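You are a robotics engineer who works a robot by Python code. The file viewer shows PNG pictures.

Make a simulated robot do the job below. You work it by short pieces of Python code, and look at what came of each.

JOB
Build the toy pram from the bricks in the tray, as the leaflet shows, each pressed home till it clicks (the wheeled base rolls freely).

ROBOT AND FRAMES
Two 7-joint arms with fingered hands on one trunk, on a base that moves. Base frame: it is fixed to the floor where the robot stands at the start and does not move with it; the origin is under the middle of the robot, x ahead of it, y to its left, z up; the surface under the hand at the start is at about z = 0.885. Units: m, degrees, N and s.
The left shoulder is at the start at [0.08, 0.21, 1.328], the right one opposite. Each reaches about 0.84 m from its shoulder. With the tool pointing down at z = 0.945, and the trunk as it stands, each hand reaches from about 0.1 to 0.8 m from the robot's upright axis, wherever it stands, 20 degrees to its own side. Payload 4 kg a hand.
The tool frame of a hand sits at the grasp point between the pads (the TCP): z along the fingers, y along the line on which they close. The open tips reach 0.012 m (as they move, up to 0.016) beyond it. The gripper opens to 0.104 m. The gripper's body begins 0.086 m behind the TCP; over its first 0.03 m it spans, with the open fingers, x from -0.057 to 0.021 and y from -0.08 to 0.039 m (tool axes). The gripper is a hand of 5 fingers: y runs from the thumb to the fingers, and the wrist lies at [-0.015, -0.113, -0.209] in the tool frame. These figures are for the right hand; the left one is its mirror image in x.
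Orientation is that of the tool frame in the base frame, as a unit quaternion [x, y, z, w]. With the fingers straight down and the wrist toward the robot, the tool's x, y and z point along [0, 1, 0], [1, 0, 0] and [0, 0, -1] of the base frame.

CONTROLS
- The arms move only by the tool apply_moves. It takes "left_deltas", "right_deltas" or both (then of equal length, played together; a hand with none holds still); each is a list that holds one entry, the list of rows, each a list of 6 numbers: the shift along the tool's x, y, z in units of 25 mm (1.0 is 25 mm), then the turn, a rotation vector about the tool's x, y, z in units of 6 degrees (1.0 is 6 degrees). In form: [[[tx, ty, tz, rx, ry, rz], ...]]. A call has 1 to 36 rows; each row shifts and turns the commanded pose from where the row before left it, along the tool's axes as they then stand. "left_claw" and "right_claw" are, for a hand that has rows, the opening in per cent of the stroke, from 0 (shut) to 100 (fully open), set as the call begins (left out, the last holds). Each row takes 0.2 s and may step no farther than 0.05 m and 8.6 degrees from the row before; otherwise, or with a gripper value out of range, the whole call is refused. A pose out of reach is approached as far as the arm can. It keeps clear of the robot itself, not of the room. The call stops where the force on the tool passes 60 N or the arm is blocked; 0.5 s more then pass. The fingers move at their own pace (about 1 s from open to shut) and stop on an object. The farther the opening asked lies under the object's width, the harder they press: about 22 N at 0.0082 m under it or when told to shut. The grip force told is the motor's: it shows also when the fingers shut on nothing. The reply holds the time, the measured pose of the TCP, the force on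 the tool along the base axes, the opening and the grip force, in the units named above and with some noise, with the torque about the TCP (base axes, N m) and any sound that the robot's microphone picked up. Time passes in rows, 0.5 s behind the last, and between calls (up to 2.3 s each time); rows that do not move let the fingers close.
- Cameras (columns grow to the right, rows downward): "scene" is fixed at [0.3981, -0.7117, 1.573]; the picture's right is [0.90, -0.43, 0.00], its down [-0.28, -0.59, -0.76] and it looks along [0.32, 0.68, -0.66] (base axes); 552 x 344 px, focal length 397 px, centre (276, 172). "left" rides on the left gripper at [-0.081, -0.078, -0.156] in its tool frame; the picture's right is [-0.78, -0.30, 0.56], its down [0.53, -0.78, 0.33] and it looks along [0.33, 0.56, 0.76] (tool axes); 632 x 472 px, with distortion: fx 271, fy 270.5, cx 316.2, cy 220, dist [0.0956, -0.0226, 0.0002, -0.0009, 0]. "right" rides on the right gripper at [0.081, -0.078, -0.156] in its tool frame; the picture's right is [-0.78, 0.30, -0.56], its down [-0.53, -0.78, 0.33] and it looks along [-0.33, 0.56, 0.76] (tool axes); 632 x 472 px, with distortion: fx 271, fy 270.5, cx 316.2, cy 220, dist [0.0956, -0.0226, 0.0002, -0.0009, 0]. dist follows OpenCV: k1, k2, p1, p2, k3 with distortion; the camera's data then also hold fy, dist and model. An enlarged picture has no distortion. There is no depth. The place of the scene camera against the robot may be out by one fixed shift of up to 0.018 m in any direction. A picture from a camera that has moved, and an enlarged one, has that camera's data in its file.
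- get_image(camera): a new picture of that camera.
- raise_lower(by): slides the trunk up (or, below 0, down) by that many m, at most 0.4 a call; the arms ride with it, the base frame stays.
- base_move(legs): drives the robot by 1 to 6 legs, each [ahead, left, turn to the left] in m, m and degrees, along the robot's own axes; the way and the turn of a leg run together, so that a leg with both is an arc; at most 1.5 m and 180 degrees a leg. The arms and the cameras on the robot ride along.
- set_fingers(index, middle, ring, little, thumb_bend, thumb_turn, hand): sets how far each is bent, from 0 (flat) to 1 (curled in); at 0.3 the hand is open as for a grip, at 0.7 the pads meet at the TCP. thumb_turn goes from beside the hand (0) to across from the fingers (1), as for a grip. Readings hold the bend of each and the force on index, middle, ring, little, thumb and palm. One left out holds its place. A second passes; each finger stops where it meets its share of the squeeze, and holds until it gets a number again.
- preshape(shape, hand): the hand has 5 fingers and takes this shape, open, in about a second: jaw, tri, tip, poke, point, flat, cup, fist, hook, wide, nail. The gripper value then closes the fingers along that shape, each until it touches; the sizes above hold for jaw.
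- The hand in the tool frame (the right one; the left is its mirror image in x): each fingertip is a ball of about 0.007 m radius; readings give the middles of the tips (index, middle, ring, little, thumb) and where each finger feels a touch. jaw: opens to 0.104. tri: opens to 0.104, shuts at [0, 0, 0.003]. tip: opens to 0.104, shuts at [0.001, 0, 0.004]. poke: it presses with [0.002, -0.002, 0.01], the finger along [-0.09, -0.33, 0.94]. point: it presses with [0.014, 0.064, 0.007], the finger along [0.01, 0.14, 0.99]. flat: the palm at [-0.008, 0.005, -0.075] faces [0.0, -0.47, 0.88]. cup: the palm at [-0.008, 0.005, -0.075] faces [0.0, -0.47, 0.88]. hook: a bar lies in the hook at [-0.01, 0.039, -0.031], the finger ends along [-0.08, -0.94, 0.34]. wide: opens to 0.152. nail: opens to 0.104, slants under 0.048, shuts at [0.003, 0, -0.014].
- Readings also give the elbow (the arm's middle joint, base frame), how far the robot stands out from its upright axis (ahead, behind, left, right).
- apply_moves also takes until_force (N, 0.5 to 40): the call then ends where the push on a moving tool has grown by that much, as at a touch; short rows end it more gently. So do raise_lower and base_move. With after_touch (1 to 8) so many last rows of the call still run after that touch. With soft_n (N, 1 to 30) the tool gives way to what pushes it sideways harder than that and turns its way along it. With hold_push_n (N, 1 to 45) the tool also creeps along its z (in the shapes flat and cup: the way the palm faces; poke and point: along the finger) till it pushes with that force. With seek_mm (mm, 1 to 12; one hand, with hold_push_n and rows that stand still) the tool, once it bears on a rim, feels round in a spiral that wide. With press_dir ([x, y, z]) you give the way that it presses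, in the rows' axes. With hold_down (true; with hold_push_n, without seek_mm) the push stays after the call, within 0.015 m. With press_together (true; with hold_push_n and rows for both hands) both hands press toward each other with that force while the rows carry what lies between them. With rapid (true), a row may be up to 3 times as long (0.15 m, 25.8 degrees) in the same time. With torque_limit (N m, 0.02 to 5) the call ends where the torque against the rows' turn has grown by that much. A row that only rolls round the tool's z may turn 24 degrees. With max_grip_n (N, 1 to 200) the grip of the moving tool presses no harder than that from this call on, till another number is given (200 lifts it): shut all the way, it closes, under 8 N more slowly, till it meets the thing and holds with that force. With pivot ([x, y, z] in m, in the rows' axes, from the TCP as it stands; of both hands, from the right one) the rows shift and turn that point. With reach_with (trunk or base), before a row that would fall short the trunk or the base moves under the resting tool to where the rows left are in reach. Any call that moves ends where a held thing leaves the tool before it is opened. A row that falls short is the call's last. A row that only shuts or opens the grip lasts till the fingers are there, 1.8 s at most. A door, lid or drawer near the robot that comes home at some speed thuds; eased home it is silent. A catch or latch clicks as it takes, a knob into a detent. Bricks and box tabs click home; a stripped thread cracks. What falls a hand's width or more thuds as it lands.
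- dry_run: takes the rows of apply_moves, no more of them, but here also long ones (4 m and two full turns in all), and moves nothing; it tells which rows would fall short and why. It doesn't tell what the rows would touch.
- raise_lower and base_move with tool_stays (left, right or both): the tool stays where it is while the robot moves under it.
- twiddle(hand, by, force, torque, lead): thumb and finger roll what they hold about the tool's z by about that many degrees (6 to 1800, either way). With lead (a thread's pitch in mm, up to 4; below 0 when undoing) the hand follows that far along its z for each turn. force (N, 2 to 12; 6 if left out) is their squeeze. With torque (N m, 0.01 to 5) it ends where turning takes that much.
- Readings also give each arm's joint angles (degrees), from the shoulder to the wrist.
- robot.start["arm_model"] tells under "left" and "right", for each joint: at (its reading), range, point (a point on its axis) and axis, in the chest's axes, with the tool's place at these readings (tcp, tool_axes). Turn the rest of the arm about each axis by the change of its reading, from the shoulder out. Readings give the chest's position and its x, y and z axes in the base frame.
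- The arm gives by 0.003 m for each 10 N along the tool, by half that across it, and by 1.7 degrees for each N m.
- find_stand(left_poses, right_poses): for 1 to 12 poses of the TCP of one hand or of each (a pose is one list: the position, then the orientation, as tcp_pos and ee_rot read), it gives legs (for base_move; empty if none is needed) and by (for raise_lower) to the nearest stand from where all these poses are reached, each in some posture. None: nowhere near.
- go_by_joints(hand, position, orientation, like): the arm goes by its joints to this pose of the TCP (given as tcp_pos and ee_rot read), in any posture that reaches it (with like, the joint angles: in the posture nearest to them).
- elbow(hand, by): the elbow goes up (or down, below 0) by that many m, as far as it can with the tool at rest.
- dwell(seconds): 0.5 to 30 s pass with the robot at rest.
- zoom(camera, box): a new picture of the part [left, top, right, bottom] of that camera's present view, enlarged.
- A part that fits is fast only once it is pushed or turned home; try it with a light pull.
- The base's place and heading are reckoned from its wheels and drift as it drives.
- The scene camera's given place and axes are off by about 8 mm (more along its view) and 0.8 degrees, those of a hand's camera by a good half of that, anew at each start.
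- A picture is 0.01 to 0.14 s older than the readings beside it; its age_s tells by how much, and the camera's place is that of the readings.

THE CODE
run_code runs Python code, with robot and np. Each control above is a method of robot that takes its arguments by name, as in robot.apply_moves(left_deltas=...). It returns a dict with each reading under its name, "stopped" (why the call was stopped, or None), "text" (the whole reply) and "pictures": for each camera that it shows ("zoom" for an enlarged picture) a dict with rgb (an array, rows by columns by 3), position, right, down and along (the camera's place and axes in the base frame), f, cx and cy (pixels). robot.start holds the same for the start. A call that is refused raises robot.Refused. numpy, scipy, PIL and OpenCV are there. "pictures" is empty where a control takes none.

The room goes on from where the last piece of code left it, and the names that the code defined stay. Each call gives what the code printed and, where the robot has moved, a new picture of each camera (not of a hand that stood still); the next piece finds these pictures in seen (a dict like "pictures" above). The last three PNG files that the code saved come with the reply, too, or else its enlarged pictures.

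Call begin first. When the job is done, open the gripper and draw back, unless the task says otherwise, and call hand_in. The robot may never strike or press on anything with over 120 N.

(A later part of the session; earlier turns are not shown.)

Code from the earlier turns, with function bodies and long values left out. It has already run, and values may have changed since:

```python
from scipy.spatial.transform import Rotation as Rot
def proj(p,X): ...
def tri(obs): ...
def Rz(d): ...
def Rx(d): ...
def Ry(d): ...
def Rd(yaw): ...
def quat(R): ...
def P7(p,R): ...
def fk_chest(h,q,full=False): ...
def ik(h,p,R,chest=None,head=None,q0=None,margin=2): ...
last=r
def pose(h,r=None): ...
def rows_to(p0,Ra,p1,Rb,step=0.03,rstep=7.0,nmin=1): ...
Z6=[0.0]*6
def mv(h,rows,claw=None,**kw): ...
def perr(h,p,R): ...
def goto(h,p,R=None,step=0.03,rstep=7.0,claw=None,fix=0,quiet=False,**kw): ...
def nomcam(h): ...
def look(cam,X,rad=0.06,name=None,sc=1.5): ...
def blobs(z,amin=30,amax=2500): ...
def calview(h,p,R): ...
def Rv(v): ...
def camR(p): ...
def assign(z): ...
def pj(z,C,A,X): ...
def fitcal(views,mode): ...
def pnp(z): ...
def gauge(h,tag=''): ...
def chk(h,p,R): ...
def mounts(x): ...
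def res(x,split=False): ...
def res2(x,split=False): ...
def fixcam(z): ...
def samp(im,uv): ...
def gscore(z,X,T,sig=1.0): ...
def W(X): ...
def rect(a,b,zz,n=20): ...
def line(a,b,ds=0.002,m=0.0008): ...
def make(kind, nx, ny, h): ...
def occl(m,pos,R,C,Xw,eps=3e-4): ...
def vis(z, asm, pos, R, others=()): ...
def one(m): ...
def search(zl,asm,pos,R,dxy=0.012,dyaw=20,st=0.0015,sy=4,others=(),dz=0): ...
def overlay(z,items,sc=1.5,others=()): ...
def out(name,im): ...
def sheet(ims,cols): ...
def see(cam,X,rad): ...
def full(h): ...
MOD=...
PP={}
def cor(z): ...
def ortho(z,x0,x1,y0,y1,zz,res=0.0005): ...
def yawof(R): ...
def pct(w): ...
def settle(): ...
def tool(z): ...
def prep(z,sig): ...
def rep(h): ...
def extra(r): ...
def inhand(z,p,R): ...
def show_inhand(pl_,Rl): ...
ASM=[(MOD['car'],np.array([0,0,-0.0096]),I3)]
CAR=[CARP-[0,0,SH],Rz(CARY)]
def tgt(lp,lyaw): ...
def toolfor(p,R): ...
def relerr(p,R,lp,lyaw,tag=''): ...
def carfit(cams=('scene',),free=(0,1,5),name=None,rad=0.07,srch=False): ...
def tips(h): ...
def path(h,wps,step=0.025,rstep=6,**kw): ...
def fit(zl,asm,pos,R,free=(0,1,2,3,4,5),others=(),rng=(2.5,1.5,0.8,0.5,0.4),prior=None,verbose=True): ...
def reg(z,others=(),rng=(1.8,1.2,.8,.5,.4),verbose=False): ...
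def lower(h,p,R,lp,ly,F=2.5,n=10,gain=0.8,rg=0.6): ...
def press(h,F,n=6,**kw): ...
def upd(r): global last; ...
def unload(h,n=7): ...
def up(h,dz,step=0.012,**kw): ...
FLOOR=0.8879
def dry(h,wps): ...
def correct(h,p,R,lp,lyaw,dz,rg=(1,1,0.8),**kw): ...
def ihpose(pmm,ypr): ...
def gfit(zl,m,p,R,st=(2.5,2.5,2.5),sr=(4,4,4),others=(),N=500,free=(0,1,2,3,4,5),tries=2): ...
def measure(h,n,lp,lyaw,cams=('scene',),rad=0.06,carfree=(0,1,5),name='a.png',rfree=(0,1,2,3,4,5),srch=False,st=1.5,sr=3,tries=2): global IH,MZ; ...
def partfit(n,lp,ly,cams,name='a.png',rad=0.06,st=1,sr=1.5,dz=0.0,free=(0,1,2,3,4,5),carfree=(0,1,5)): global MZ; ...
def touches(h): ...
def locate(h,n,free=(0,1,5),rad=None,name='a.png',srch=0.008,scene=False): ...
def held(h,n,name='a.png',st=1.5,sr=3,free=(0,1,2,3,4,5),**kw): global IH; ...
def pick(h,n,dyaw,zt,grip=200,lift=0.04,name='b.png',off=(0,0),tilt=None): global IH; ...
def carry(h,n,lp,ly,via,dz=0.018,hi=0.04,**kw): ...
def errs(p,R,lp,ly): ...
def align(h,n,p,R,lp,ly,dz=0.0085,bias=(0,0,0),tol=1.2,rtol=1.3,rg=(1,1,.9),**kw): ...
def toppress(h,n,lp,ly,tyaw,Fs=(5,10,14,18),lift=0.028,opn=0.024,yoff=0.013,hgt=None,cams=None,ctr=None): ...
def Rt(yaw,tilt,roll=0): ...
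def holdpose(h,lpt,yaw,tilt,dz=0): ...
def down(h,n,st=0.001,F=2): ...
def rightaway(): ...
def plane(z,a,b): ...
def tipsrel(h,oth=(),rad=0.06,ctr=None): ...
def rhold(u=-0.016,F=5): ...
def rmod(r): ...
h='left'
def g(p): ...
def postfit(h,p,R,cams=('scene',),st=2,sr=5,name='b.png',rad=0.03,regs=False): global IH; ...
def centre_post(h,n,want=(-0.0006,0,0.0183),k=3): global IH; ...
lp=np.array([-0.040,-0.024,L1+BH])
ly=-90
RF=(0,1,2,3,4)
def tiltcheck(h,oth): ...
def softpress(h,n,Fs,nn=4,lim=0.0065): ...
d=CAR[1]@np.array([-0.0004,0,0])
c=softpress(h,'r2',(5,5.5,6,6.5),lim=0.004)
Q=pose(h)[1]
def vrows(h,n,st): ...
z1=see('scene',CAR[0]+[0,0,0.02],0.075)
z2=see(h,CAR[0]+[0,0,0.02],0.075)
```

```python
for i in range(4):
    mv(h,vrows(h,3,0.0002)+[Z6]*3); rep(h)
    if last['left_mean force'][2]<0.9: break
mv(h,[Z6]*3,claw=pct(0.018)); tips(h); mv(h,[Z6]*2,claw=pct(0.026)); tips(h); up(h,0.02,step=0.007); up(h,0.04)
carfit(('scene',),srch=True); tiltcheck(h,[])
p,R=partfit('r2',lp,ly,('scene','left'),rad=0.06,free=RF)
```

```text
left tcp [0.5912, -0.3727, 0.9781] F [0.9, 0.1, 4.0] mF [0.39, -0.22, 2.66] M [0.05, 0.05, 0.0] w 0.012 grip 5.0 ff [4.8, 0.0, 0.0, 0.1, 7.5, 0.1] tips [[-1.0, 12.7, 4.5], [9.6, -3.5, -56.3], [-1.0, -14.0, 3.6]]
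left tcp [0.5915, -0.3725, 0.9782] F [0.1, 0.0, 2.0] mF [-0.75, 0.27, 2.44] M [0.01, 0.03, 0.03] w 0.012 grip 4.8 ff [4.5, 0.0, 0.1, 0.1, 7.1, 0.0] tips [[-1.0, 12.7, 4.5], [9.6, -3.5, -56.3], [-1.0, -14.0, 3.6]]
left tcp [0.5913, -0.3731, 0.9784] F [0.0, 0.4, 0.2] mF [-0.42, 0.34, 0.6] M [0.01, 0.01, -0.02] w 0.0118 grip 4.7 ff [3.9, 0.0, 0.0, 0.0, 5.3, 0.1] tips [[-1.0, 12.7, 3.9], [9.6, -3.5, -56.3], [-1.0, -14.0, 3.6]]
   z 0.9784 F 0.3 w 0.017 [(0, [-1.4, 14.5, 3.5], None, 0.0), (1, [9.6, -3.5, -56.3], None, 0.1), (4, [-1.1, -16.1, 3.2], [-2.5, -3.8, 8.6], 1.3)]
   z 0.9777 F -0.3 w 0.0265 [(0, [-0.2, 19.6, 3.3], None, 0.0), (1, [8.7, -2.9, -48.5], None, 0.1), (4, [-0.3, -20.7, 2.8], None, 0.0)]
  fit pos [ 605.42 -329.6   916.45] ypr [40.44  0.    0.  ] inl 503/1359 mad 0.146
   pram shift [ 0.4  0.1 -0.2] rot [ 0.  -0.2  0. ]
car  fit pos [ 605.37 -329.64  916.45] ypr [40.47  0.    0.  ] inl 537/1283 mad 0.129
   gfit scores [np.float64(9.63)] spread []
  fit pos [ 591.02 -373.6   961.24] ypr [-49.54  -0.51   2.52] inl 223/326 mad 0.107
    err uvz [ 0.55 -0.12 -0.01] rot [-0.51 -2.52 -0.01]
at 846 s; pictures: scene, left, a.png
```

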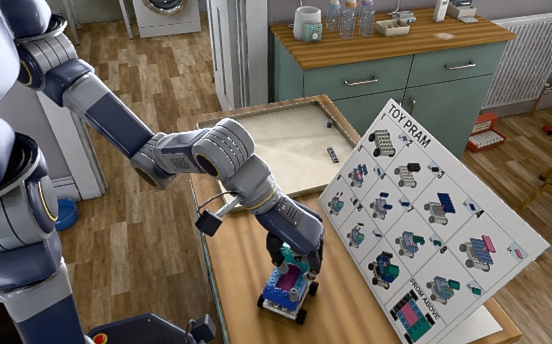

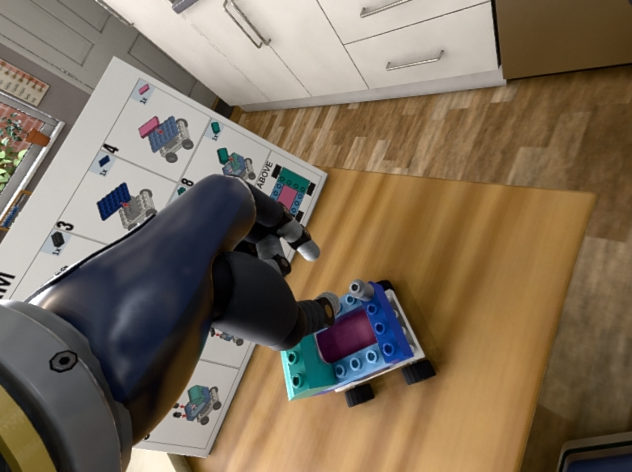

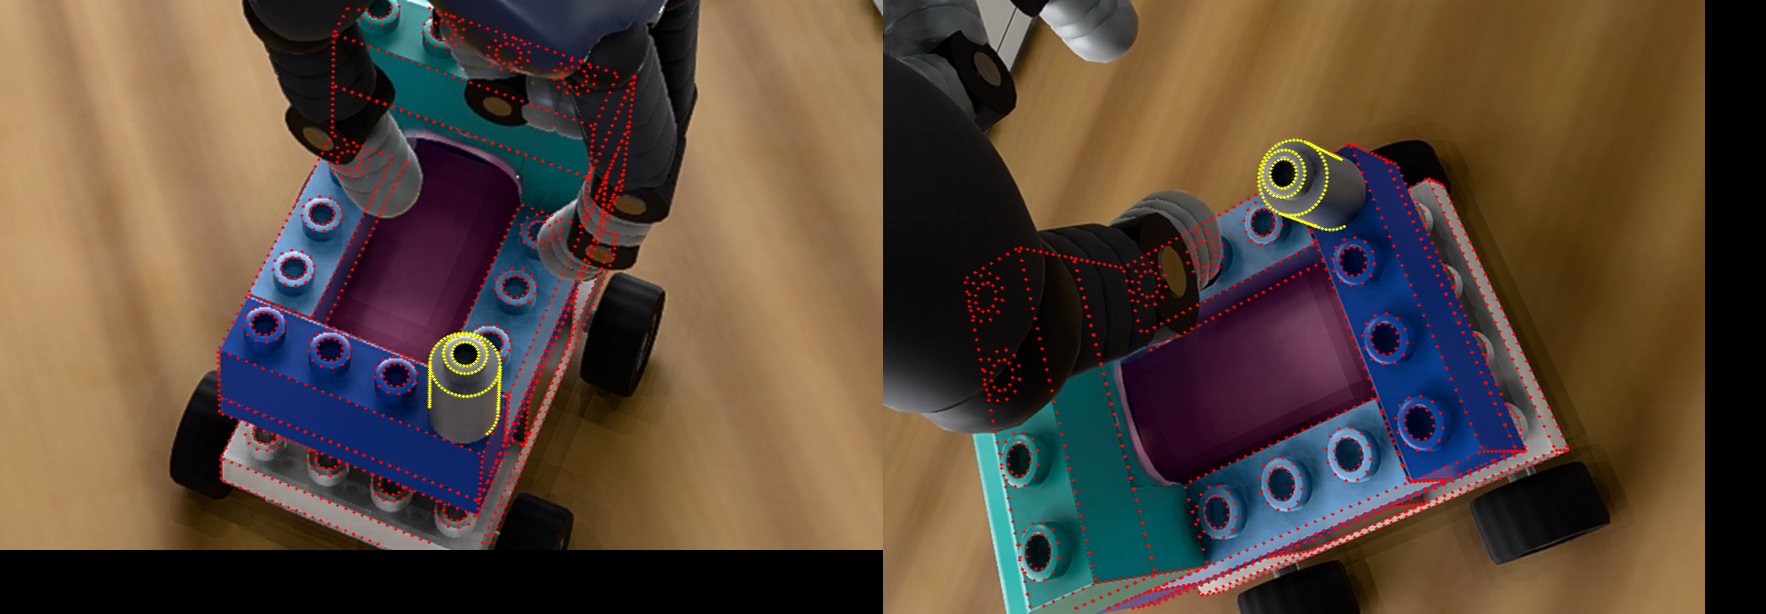

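```python
ASM.append((MOD['r2'],lp.copy(),Rz(-90)))
pa=PP['r1'][0]; T=np.r_[pa[:2],FLOOR+0.018]
ch=np.array(last['chest position']); C=np.array(last['chest axes']).T; head=yawof(C); print(ch,head,last['left_joint angles'],{k:v for k,v in last.items() if 'stand' in k or 'out' in k})
def elbw(h,q,chs):
    pts=fk_chest(h,q,True)[2]; return (C@pts[3]+chs).round(3),(C@pts[5]+chs).round(3)
for dzt in (0,-0.05,-0.1):
  for yaw in (-96,-86,-76):
    for tilt in (0,):
      for roll in (25,35,45,55):
        chs=ch+[0,0,dzt]; q,e=ik('left',T,Rt(yaw,tilt,roll),chest=chs,head=head,q0=np.array([10,50,0,50,20,-60,-20.]))
        if e<8: print(dzt,yaw,tilt,roll,round(e,1),q.round(0),*elbw('left',q,chs))
for yaw in (84,74,64):
    for roll in (-15,-25,-35,-45):
        q,e=ik('left',T,Rt(yaw,0,roll),chest=ch,head=head,q0=np.array([10,50,0,50,20,-60,20.]))
        print(yaw,roll,round(e,1),q.round(0),*elbw('left',q,ch))
```

```text
[ 0.1924 -0.0491  1.2452] -7.886195450220523 [-43.8, 57.7, -19.8, 67.4, 3.9, -85.4, 19.8] {'stands out': [0.497, 0.27, 0.299, 0.561], "right joints allow a turn about the tool's z of": [70.0, -200.0], "left joints allow a turn about the tool's z of": [90.0, -80.0]}
0 -96 0 55 0.0 [  21.   67.   -9.    5.   77.  -57. -161.] [0.557 0.215 1.111] [0.842 0.275 1.038]
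0 -86 0 45 0.0 [  20.   64.  -16.   16.   68.  -52. -134.] [0.551 0.211 1.099] [0.848 0.249 1.064]
0 -86 0 55 0.0 [  25.   56.  -26.   27.   82.  -45. -141.] [0.523 0.228 1.065] [0.822 0.247 1.038]
0 -76 0 35 0.0 [  17.   68.   -7.   13.   50.  -51. -115.] [0.564 0.193 1.114] [0.861 0.23  1.085]
0 -76 0 45 0.0 [  20.   57.  -17.   30.   58.  -46. -116.] [0.532 0.207 1.067] [0.832 0.222 1.064]
0 -76 0 55 0.0 [  21.   50.  -18.   38.   62.  -38. -125.] [0.507 0.206 1.038] [0.807 0.216 1.038]
-0.05 -96 0 45 0.6 [  20.   75.    3.    4.   54.  -63. -144.] [0.576 0.208 1.1  ] [0.867 0.272 1.064]
-0.05 -96 0 55 0.0 [  26.   64.  -25.   21.   84.  -58. -147.] [0.545 0.237 1.05 ] [0.843 0.275 1.038]
-0.05 -86 0 35 1.0 [  18.   77.    5.    4.   43.  -61. -125.] [0.581 0.196 1.111] [0.876 0.251 1.085]
-0.05 -86 0 45 0.0 [  23.   64.  -21.   26.   67.  -56. -123.] [0.548 0.225 1.05 ] [0.848 0.249 1.064]
-0.05 -86 0 55 0.0 [  24.   56.  -16.   36.   66.  -52. -131.] [0.524 0.219 1.012] [0.822 0.247 1.038]
-0.05 -76 0 35 0.0 [  19.   68.  -16.   23.   53.  -57. -105.] [0.562 0.207 1.066] [0.861 0.229 1.085]
-0.05 -76 0 45 0.0 [  22.   59.  -20.   37.   55.  -51. -107.] [0.534 0.217 1.024] [0.832 0.222 1.064]
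-0.05 -76 0 55 0.0 [  22.   51.  -17.   45.   54.  -44. -115.] [0.51  0.21  0.993] [0.807 0.216 1.038]
-0.1 -96 0 45 0.0 [  22.   75.  -14.   15.   66.  -68. -134.] [0.572 0.223 1.049] [0.868 0.273 1.064]
-0.1 -96 0 55 0.0 [  29.   67.  -32.   29.   86.  -60. -137.] [0.544 0.255 1.011] [0.843 0.275 1.038]
-0.1 -86 0 35 0.0 [  19.   78.   -9.   12.   53.  -66. -117.] [0.581 0.207 1.066] [0.877 0.251 1.085]
-0.1 -86 0 45 0.0 [  24.   67.  -23.   32.   65.  -61. -116.] [0.552 0.233 1.011] [0.848 0.249 1.064]
-0.1 -86 0 55 0.0 [  28.   59.  -26.   42.   69.  -53. -122.] [0.528 0.241 0.977] [0.822 0.247 1.038]
-0.1 -76 0 25 4.0 [  16.   84.    7.    4.   32.  -64. -103.] [0.59  0.189 1.093] [0.887 0.236 1.101]
-0.1 -76 0 35 0.0 [ 20.  70. -15.  28.  50. -63. -99.] [0.566 0.21  1.028] [0.861 0.229 1.085]
-0.1 -76 0 45 0.0 [  23.   62.  -21.   42.   53.  -56. -100.] [0.541 0.223 0.987] [0.832 0.222 1.064]
-0.1 -76 0 55 0.0 [  23.   54.  -17.   50.   50.  -49. -107.] [0.519 0.214 0.954] [0.807 0.216 1.038]
84 -15 29.8 [  0.  75. -64.   4.  22. -66. 113.] [0.585 0.129 1.161] [0.87  0.054 1.103]
84 -25 10.3 [ -1.  73. -41.   4.  -5. -62. 120.] [0.578 0.119 1.145] [0.865 0.049 1.088]
84 -35 0.0 [ -3.  65.  -1.  15. -47. -59. 124.] [0.555 0.102 1.099] [0.849 0.047 1.068]
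84 -45 0.0 [ -8.  56.  20.  28. -68. -51. 128.] [0.524 0.078 1.062] [0.823 0.049 1.042]
74 -15 17.1 [  1.  75. -58.   4.  17. -61. 103.] [0.584 0.132 1.158] [0.871 0.063 1.102]
74 -25 0.0 [  1.  70. -15.  10. -27. -59. 108.] [0.57  0.12  1.123] [0.863 0.065 1.088]
74 -35 0.0 [ -2.  57.   9.  29. -47. -53. 107.] [0.535 0.102 1.068] [0.834 0.073 1.068]
74 -45 0.0 [ -7.  51.  22.  38. -58. -43. 111.] [0.508 0.084 1.042] [0.809 0.08  1.042]
64 -15 5.8 [  2.  75. -41.   4.   3. -57.  93.] [0.582 0.133 1.152] [0.873 0.076 1.103]
64 -25 0.0 [  5.  63. -15.  23. -22. -57.  93.] [0.555 0.14  1.092] [0.851 0.088 1.088]
64 -35 0.0 [  4.  53.  -3.  36. -30. -50.  94.] [0.525 0.133 1.051] [0.824 0.102 1.068]
64 -45 0.0 [  1.  47.   7.  43. -35. -40.  96.] [0.5   0.122 1.026] [0.8   0.113 1.043]
at 846 s; pictures: none, as the robot has not moved
```

```python
n='r1'; Rg=Rt(72,0,-33); BC=np.array([-0.0007,0,0.0033])
def g(p,hz=0.013): return np.r_[p[:2],FLOOR+hz]-Rg@BC
pa=PP[n][0]
wps=[([0.62,-0.2,1.06],Rd(-40)),([0.72,0.0,1.02],Rd(-10)),([0.82,0.11,0.99],Rt(35,0,-15)),([0.92,0.14,0.97],Rg),(g(pa)+[-0.01,0,0.05],Rg)]
r=dry(h,wps+[(g(pa),Rg)])
if 'every row' in r['text']:
    path(h,wps,claw=pct(0.027)); p,R=locate(h,n,srch=0.006,name='b.png',scene=True); tips(h)
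```

```text
21 every row is in reach
left fingertips at the last pose, as now bent (base frame): [[1.0, 0.165, 0.899], [0.959, 0.153, 0.936], [0.941, 0.156, 0.935], [0.927, 0.158, 0.934], [0.987, 0.126, 0.9]]
left err [ 3.4  0.2 -1.6] [-0.1 -0.2 -0.4] elb [0.5281, 0.1055, 1.0652] q [-2.7, 55.7, 7.8, 42.4, -39.8, -62.1, 94.5] w 0.0264 0.0
  fit pos [990.65 143.21 887.9 ] ypr [0. 0. 0.] inl 132/358 mad 0.190
   moved by [-2.2 -2.   0. ]
  in hand mm [27.65 -0.92 58.54] ypr [-68.3   31.17  11.7 ]
   z 0.9518 F 0.6 w 0.0264 [(0, [-0.2, 19.6, 3.3], None, 0.1), (1, [9.3, -4.1, -47.0], None, 0.0), (4, [-0.3, -20.7, 2.8], None, 0.1)]
at 854 s; pictures: scene, left, b.png
```

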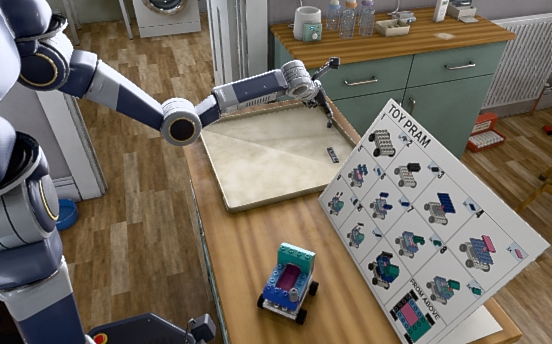

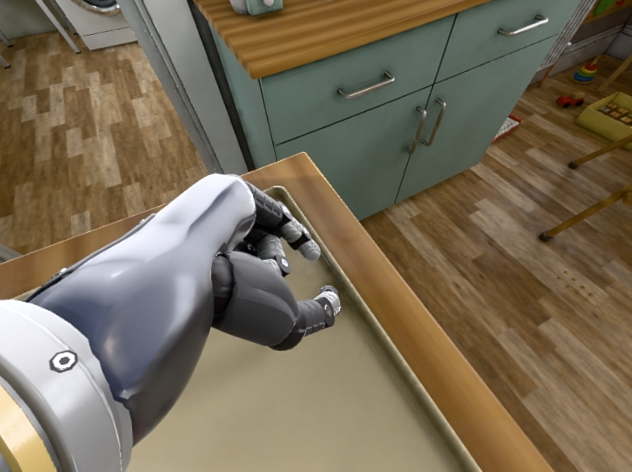

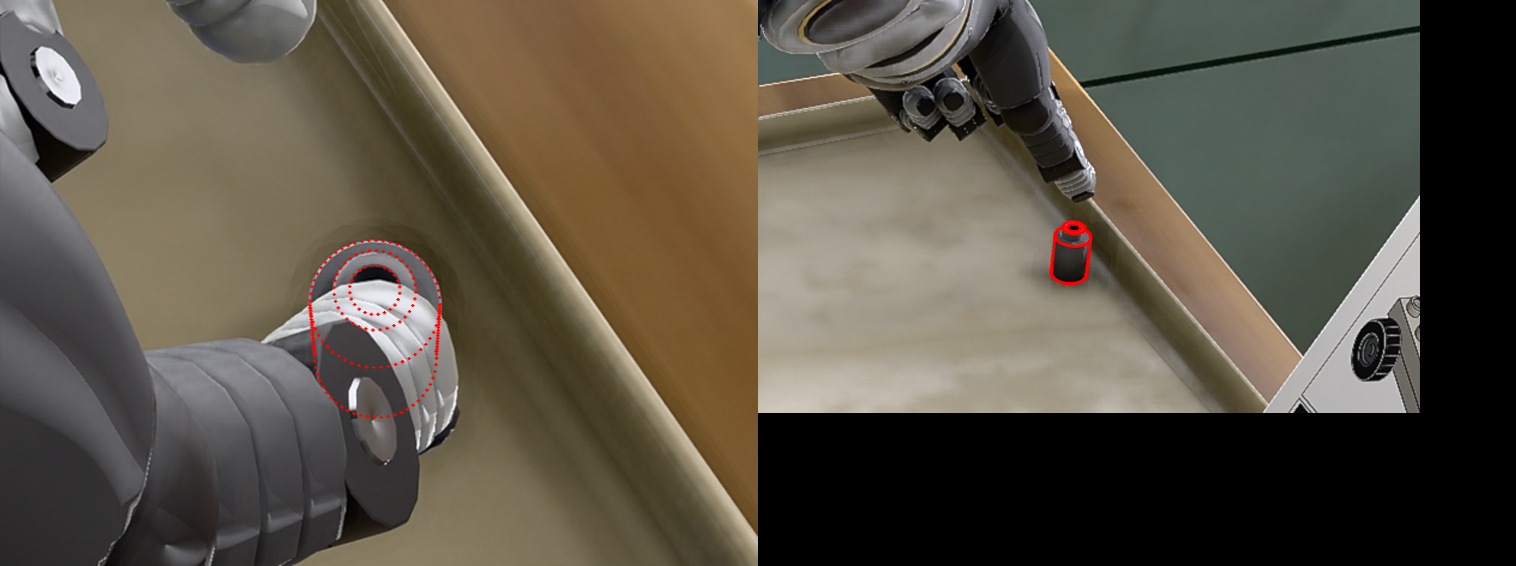

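```python
def gto(p,off,step=0.008):
    z=see(h,p,0.05); Pt,Qt=tool(z); Pm,Qm=pose(h)
    return goto(h,g(p)+np.array(off)+(Pm-Pt),Rg,step=step,until_force=3,quiet=True)
gto(p,[-0.008,0,0.02]); p,R=locate(h,n,srch=0.003,name='a.png')
gto(p,[0,0,0.002],0.005); p,R=locate(h,n,srch=0.002,name='b.png',scene=True); tips(h)
def balloff(p,hz=0.013):
    z=see(h,p,0.05); Pt,Qt=tool(z); d=np.r_[p[:2],FLOOR+hz]-(Pt+Qt@BC); print('  need',(d*1000).round(2)); return d
d=balloff(p)
```

```text
fit pos [989.86 143.26 887.9 ] ypr [0. 0. 0.] inl 142/184 mad 0.116
   moved by [-0.8  0.   0. ]
  in hand mm [11.4   2.61 34.58] ypr [-68.89  31.22  11.41]
  fit pos [989.66 143.43 887.9 ] ypr [0. 0. 0.] inl 145/357 mad 0.140
   moved by [-0.2  0.2  0. ]
  in hand mm [ 6.81  0.37 16.3 ] ypr [-68.88  31.24  11.44]
   z 0.9053 F -0.4 w 0.0264 [(0, [-0.2, 19.6, 3.3], None, 0.0), (1, [9.3, -4.1, -47.0], None, 0.1), (4, [-0.3, -20.7, 2.8], None, 0.1)]
  need [ 0.87  0.08 -2.  ]
at 858 s; pictures: scene, left, a.png, b.png
```

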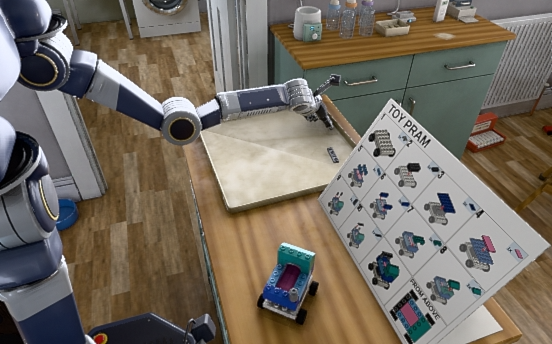

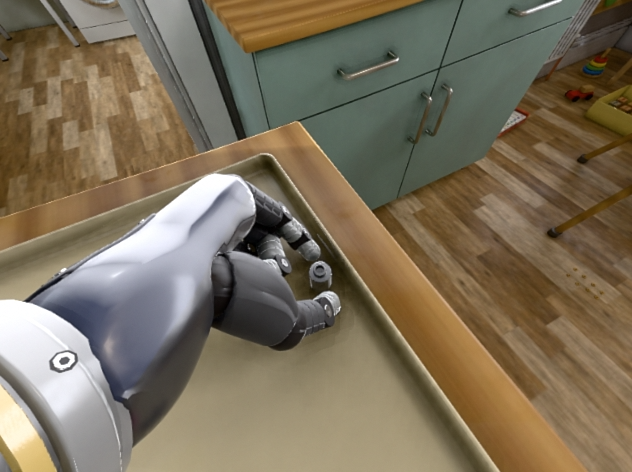

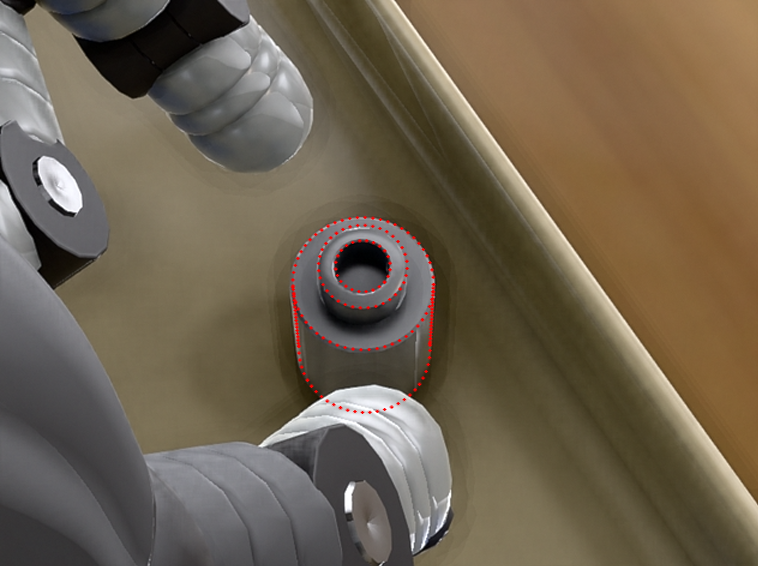

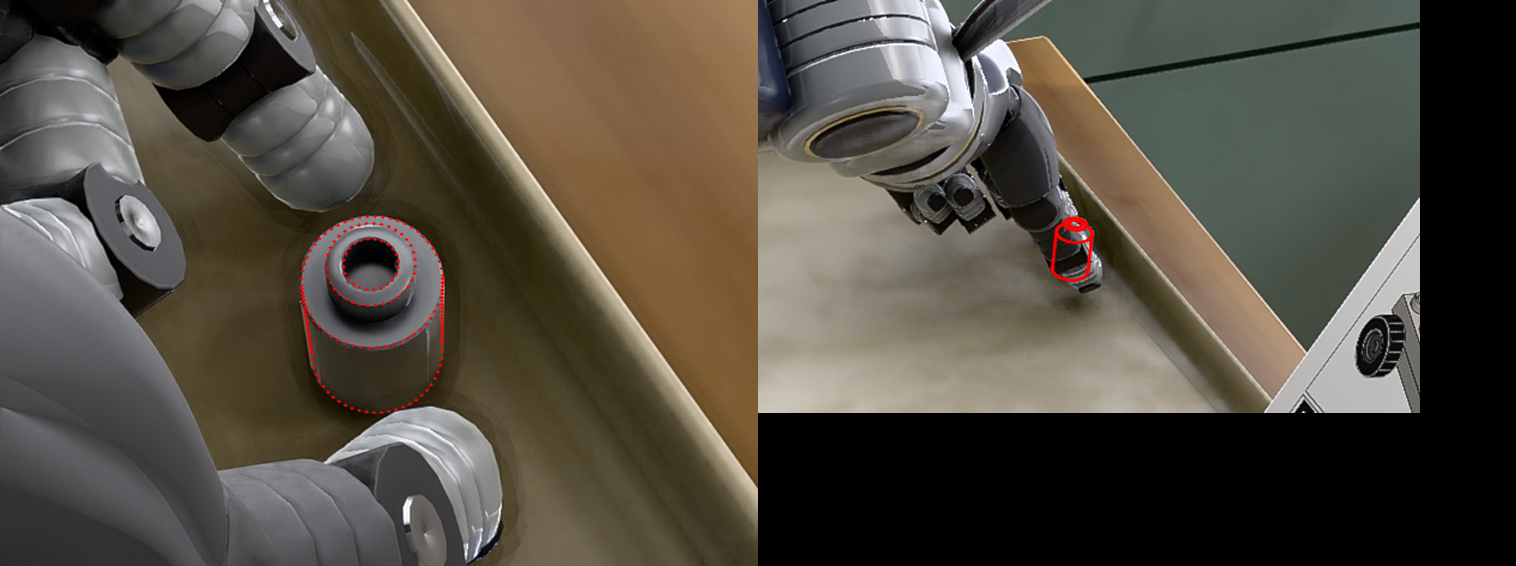

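```python
def shift(h,d,**kw):
    Q=pose(h)[1]; return mv(h,[[float(x) for x in np.r_[Q.T@np.array(d)/0.025,0,0,0]],Z6],**kw)
shift(h,d); p,R=locate(h,n,srch=0.002,name=None); d=balloff(p)
if np.abs(d[:2]).max()>0.0007: shift(h,d); p,R=locate(h,n,srch=0.002,name=None); d=balloff(p)
z=see(h,p,0.05); IH=inhand(z,p,np.eye(3))
mv(h,[Z6]*7,claw=0,max_grip_n=4); tips(h); mv(h,[Z6]*2); tips(h)
up(h,0.012,step=0.004); P,Q=pose(h); goto(h,P+[-0.03,0,0],Q,step=0.01,quiet=True); P,Q=pose(h); p,R=postfit(h,P+Q@IH[0],Q@IH[1],cams=(),st=1.2,sr=3)
```

```text
fit pos [989.59 143.57 887.9 ] ypr [0. 0. 0.] inl 140/183 mad 0.110
   moved by [-0.1  0.1  0. ]
  in hand mm [ 6.21 -0.53 14.37] ypr [-68.85  31.22  11.49]
  need [ 0.06 -0.61 -0.05]
   z 0.9035 F 1.7 w 0.0102 [(0, [-0.5, 11.2, 4.6], [-0.5, -4.9, -0.4], 4.6), (1, [8.0, -4.3, -55.2], None, 0.0), (4, [0.3, -15.1, 2.8], [-0.3, 5.8, 0.3], 4.7)]
   z 0.9035 F 0.3 w 0.0102 [(0, [-0.5, 11.2, 4.6], [0.2, -5.6, -0.5], 4.7), (1, [8.0, -4.3, -55.2], None, 0.0), (4, [0.3, -15.1, 2.8], [-0.4, 6.1, 0.4], 4.8)]
   gfit scores [np.float64(3.82), np.float64(3.18)] spread [np.float64(7.73)]
  fit pos [958.31 139.94 904.63] ypr [0.04 0.49 0.44] inl 139/184 mad 0.061
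  in hand mm [ 3.88 -3.26 10.1 ] ypr [-68.74  31.66  11.99]
   z 0.9159 F -0.3 w 0.009 [(0, [-0.7, 12.0, 3.9], [-0.1, -4.1, 0.9], 4.1), (1, [8.0, -4.3, -55.2], None, 0.1), (4, [0.3, -15.1, 2.8], [0.1, 6.3, 0.4], 4.0)]
   axis [ 0.009 -0.008  1.   ] above floor 16.7
at 864 s; pictures: scene, left, b.png
```

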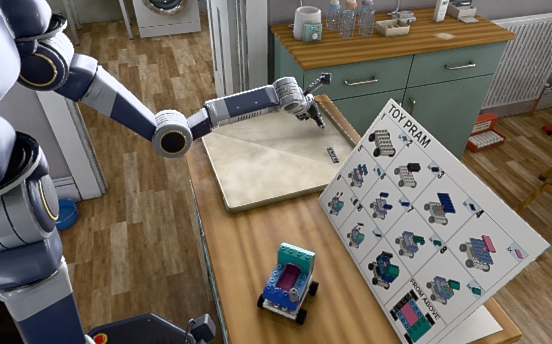

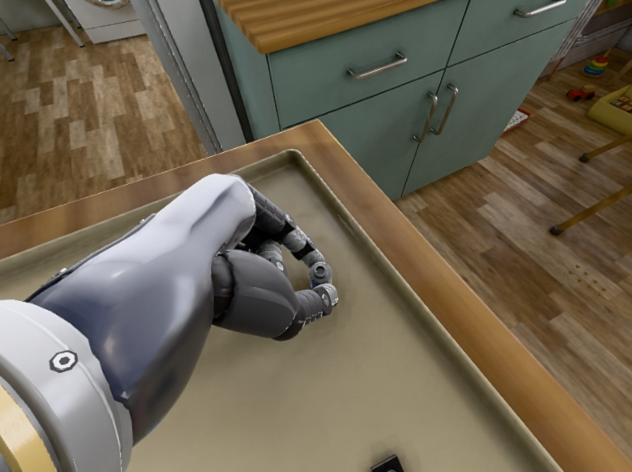

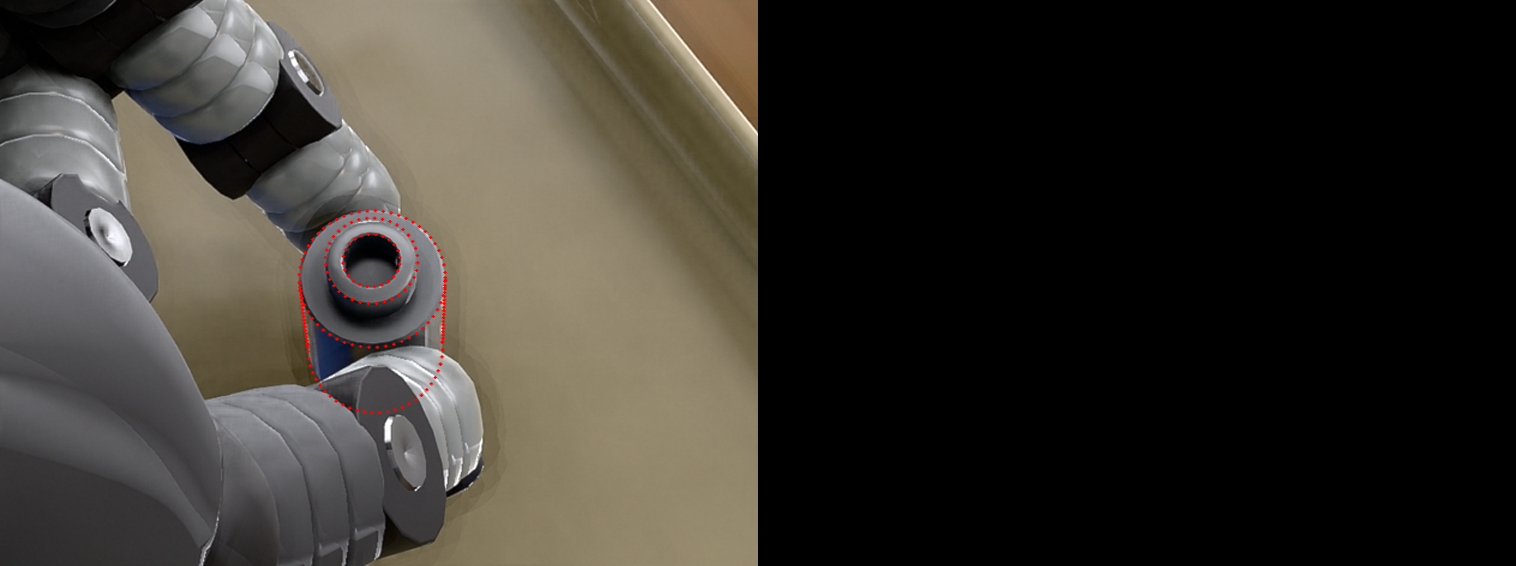

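```python
P,Q=pose(h); wps=[([0.84,0.14,P[2]],Rz(-35)@Q)]; dry(h,wps); path(h,wps,step=0.02,rstep=4); tips(h)
P,Q=pose(h); p,R=postfit(h,P+Q@IH[0],Q@IH[1],st=1.5,sr=3,name='a.png')
if np.abs(R[:2,2]).max()<0.09:
    down(h,22,F=1.3); tips(h); rep(h)
```

```text
3 every row is in reach
left fingertips at the last pose, as now bent (base frame): [[0.852, 0.145, 0.913], [0.815, 0.167, 0.958], [0.802, 0.181, 0.955], [0.794, 0.189, 0.953], [0.829, 0.13, 0.913]]
left err [-0.2  2.3  1.1] [0.6 0.2 0.2] elb [0.3981, 0.141, 0.9636] q [4.8, 23.4, 8.6, 87.0, 0.0, -62.4, 42.2] w 0.0073 3.3
   z 0.917 F -0.6 w 0.0073 [(0, [-0.7, 12.0, 4.8], [-0.8, -4.6, 0.2], 4.0), (1, [9.1, -3.8, -55.2], None, 0.0), (4, [0.3, -15.1, 2.8], [-0.5, 6.1, 0.5], 4.0)]
   gfit scores [np.float64(9.07), np.float64(7.45)] spread [np.float64(2.42)]
  fit pos [841.81 139.86 899.66] ypr [-34.73   1.05   0.08] inl 220/358 mad 0.106
  in hand mm [ 6.43 -0.06 15.73] ypr [-68.73  31.87  11.42]
   z 0.9172 F 0.7 w 0.0073 [(0, [-0.7, 12.0, 4.8], [-0.4, -4.7, 0.3], 4.0), (1, [9.1, -3.8, -55.2], None, 0.0), (4, [0.3, -15.1, 2.8], [0.0, 6.0, 0.3], 4.1)]
   axis [ 0.014 -0.012  1.   ] above floor 11.8
STOPPED stopped in row 15 (left hand): the force on the tool changed by as much as was asked; the commanded pose now lies on the row's line, as far along as the tool got
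   z 0.9046 F -0.3 w 0.0073 [(0, [-0.7, 12.0, 4.8], [-0.6, -5.1, -0.4], 4.2), (1, [9.1, -3.8, -55.2], None, 0.1), (4, [-1.0, -15.0, 2.9], [0.1, 5.9, 0.8], 4.2)]
left tcp [0.8407, 0.1407, 0.9046] F [-1.2, 0.7, -0.3] mF None M [-0.01, 0.01, 0.04] w 0.0073 grip 3.9 ff [4.2, 0.1, 0.1, 0.0, 4.2, 0.0] tips [[-0.7, 12.0, 4.8], [9.1, -3.8, -55.2], [-1.0, -15.0, 2.9]]
at 870 s; pictures: scene, left, a.png
```

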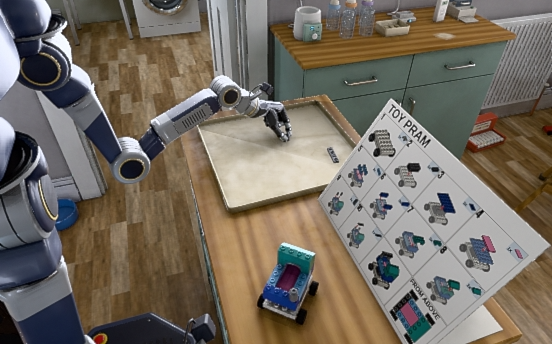

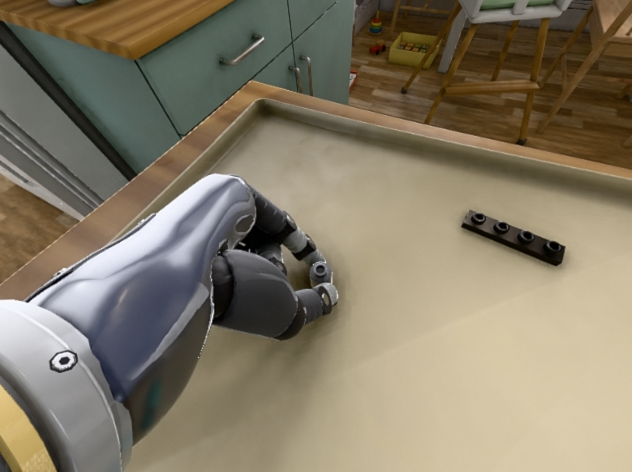

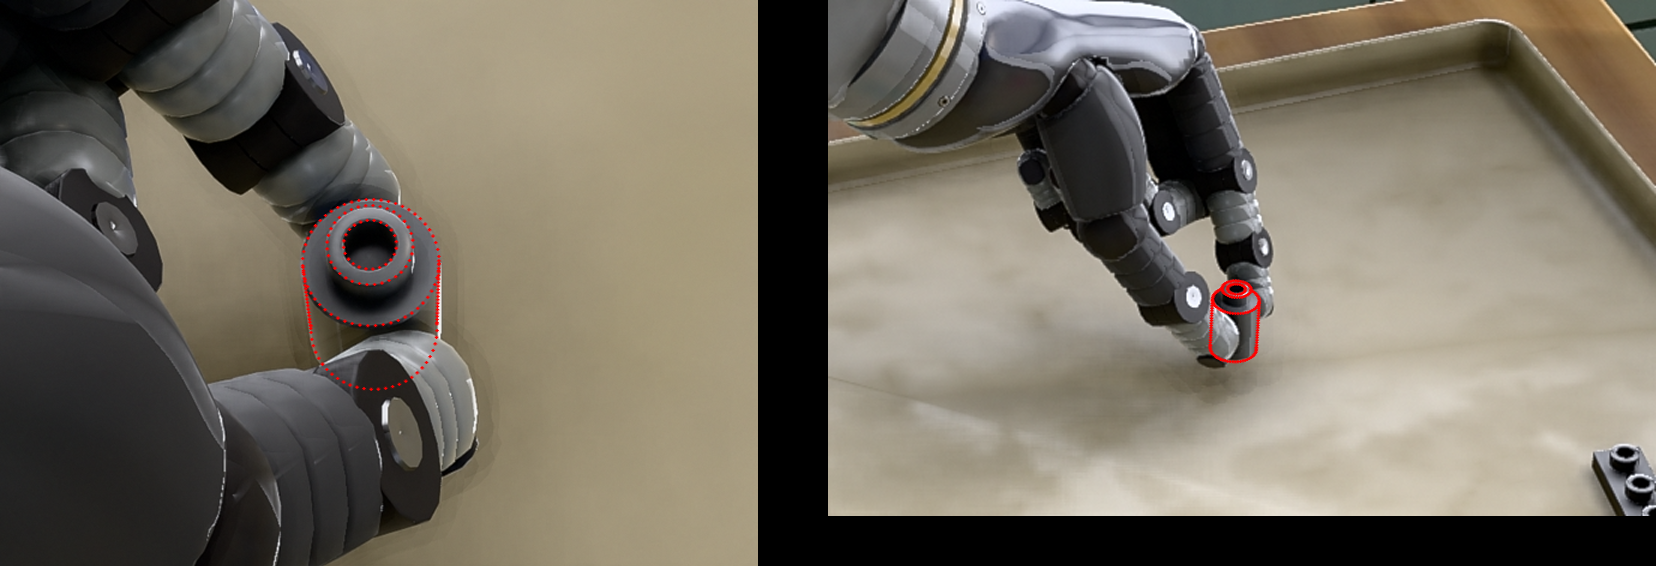

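```python
mv(h,vrows(h,1,-0.0005)+[Z6]*2); rep(h)
mv(h,[Z6]*3,claw=0,max_grip_n=1.5); mv(h,[Z6]*3,claw=pct(0.017)); tips(h); mv(h,[Z6]*3,claw=pct(0.028)); tips(h)
PP[n]=(np.r_[p[:2],FLOOR],np.eye(3)); p,R=locate(h,n,srch=0.004,name='a.png',scene=True)
up(h,0.04,step=0.008); Rg=Rd(-6)
path(h,[(np.r_[p[:2],0.95],Rg)]); p,R=locate(h,n,srch=0.004,name='b.png',scene=True)
```

```text
left tcp [0.8407, 0.1406, 0.9043] F [0.2, -0.3, 1.4] mF [-0.09, 0.15, 1.0] M [0.02, -0.06, 0.0] w 0.0073 grip 4.0 ff [4.2, 0.1, 0.0, 0.0, 4.3, 0.1] tips [[-0.7, 12.0, 4.8], [9.1, -3.8, -55.2], [-1.0, -15.0, 2.9]]
   z 0.9024 F 0.3 w 0.0184 [(0, [0.1, 14.7, 3.7], None, 0.1), (1, [8.9, -3.8, -47.1], None, 0.1), (4, [-0.1, -17.5, 3.2], None, 0.1)]
   z 0.9025 F 0.5 w 0.0278 [(0, [0.0, 20.1, 4.2], None, 0.1), (1, [8.3, -3.7, -47.4], None, 0.1), (4, [-0.2, -22.5, 2.9], None, 0.0)]
  fit pos [841.12 138.2  887.9 ] ypr [0. 0. 0.] inl 177/358 mad 0.153
   moved by [-0.7 -1.7  0. ]
  in hand mm [ 5.57 -0.89 14.12] ypr [-32.79  18.97  26.96]
left err [0.3 1.2 0.1] [ 0.   0.2 -0.3] elb [0.4736, 0.1639, 0.9995] q [12.2, 39.4, -3.3, 78.7, 6.5, -81.3, -6.2] w 0.0278 0.1
  fit pos [841.17 138.03 887.9 ] ypr [0. 0. 0.] inl 230/358 mad 0.120
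   moved by [ 0.1 -0.2  0. ]
  in hand mm [-1.8   0.78 61.56] ypr [ 6.27 -0.11  0.01]
at 879 s; pictures: scene, left, a.png, b.png
```

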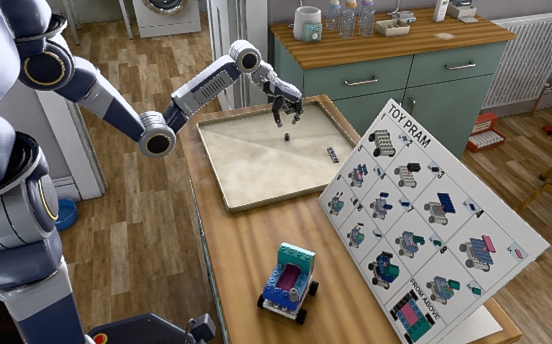

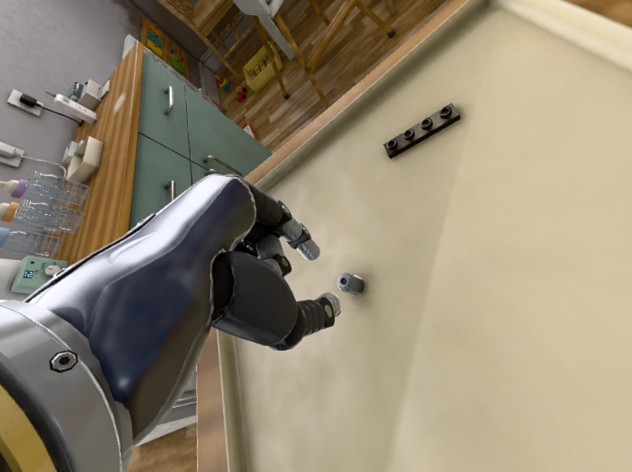

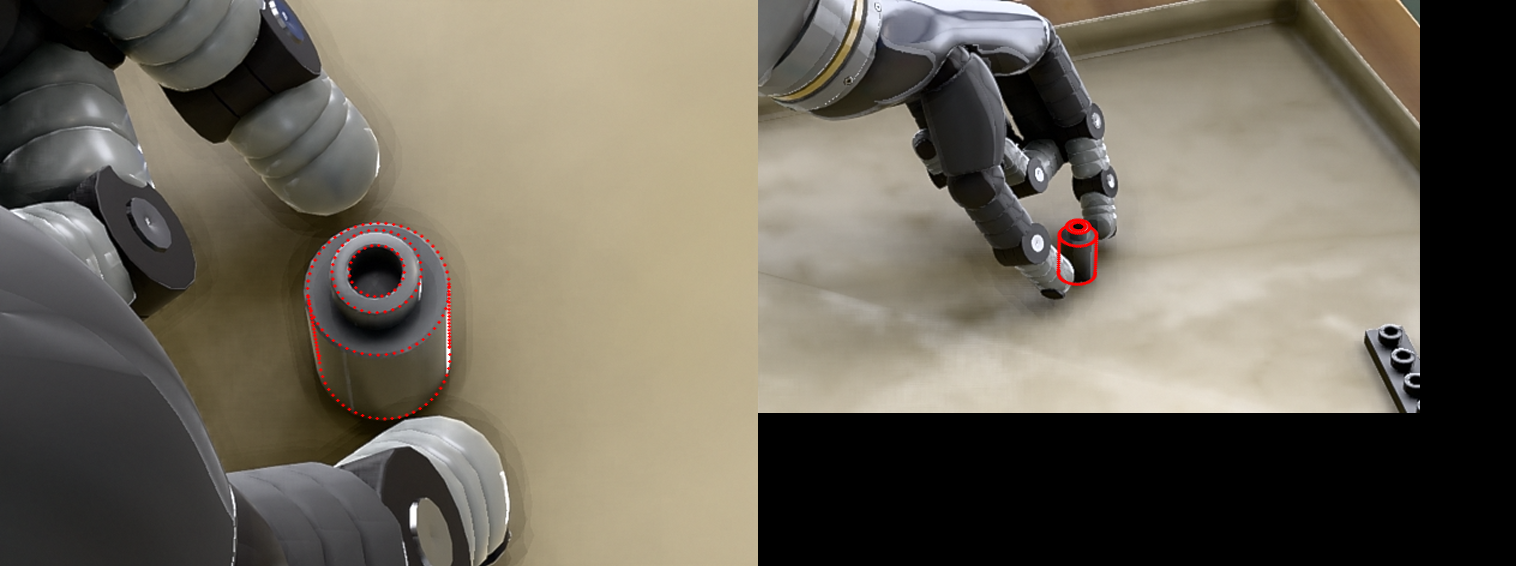

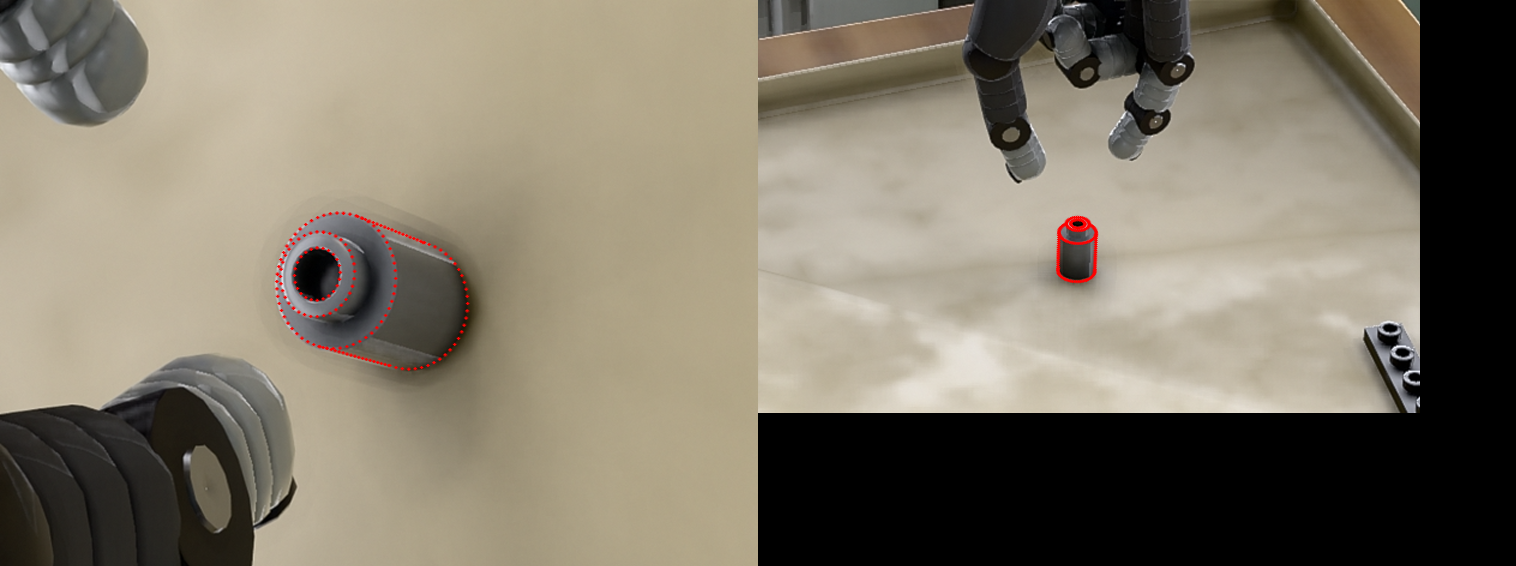

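```python
Rg=Rt(-6,2.0); BC=np.array([-0.0006,-0.0005,0.0033])
def g(p,hz=0.0157): return np.r_[p[:2],FLOOR+hz]-Rg@BC
gto(p,[0,0,0.018],0.012); p,R=locate(h,n,srch=0.003,name=None)
gto(p,[0,0,0.001],0.005); p,R=locate(h,n,srch=0.002,name=None); d=balloff(p,0.0157)
for i in range(3):
    if np.abs(d*[.8,1,.8]).max()<0.0005: break
    shift(h,d); p,R=locate(h,n,srch=0.002,name=None); d=balloff(p,0.0157)
z=see(h,p,0.05); IH=inhand(z,p,Rz(-6))
mv(h,[Z6]*7,claw=0,max_grip_n=5); tips(h); mv(h,[Z6]*3); tips(h)
up(h,0.015,step=0.005); P,Q=pose(h); p,R=postfit(h,P+Q@IH[0],Q@IH[1],st=1.2,sr=3)
```

```text
fit pos [840.69 138.49 887.9 ] ypr [0. 0. 0.] inl 152/185 mad 0.103
   moved by [-0.5  0.5  0. ]
  in hand mm [-0.31 -1.88 36.93] ypr [6.16 1.83 0.49]
  fit pos [841.63 137.98 887.9 ] ypr [0. 0. 0.] inl 128/178 mad 0.113
   moved by [ 0.9 -0.5  0. ]
  in hand mm [-0.28 -0.87 20.35] ypr [ 5.63  2.01 -0.04]
  need [ 0.26  0.37 -1.35]
  fit pos [841.39 138.26 887.9 ] ypr [0. 0. 0.] inl 134/178 mad 0.104
   moved by [-0.2  0.3  0. ]
  in hand mm [-0.83 -1.14 19.25] ypr [ 5.65  1.96 -0.03]
  need [-0.11 -0.16 -0.26]
   z 0.9067 F -0.4 w 0.0141 [(0, [0.2, 14.7, 3.8], [-1.2, -6.1, -0.4], 4.0), (1, [8.0, -1.1, -57.0], None, 0.0), (4, [-0.2, -11.3, 2.1], [1.3, 4.5, 0.8], 4.1)]
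   z 0.9067 F -0.2 w 0.0141 [(0, [0.2, 14.7, 3.8], [-0.8, -6.0, -0.9], 4.0), (1, [8.0, -1.1, -57.0], None, 0.0), (4, [-0.2, -11.3, 2.1], [0.0, 4.2, 1.3], 4.0)]
   gfit scores [np.float64(8.94), np.float64(8.94)] spread [np.float64(0.05)]
  fit pos [843.5  138.14 903.03] ypr [-6.19  1.4  -0.37] inl 188/352 mad 0.149
  in hand mm [-0.48  1.36 19.49] ypr [-0.5   3.36 -0.65]
   z 0.9231 F -0.5 w 0.0141 [(0, [0.2, 14.7, 3.8], [-1.6, -5.1, -0.5], 3.9), (1, [8.0, -1.1, -57.0], None, 0.1), (4, [-0.2, -11.3, 2.1], [-0.4, 4.8, 1.1], 4.1)]
   axis [0.025 0.004 1.   ] above floor 15.1
at 888 s; pictures: scene, left, b.png
```

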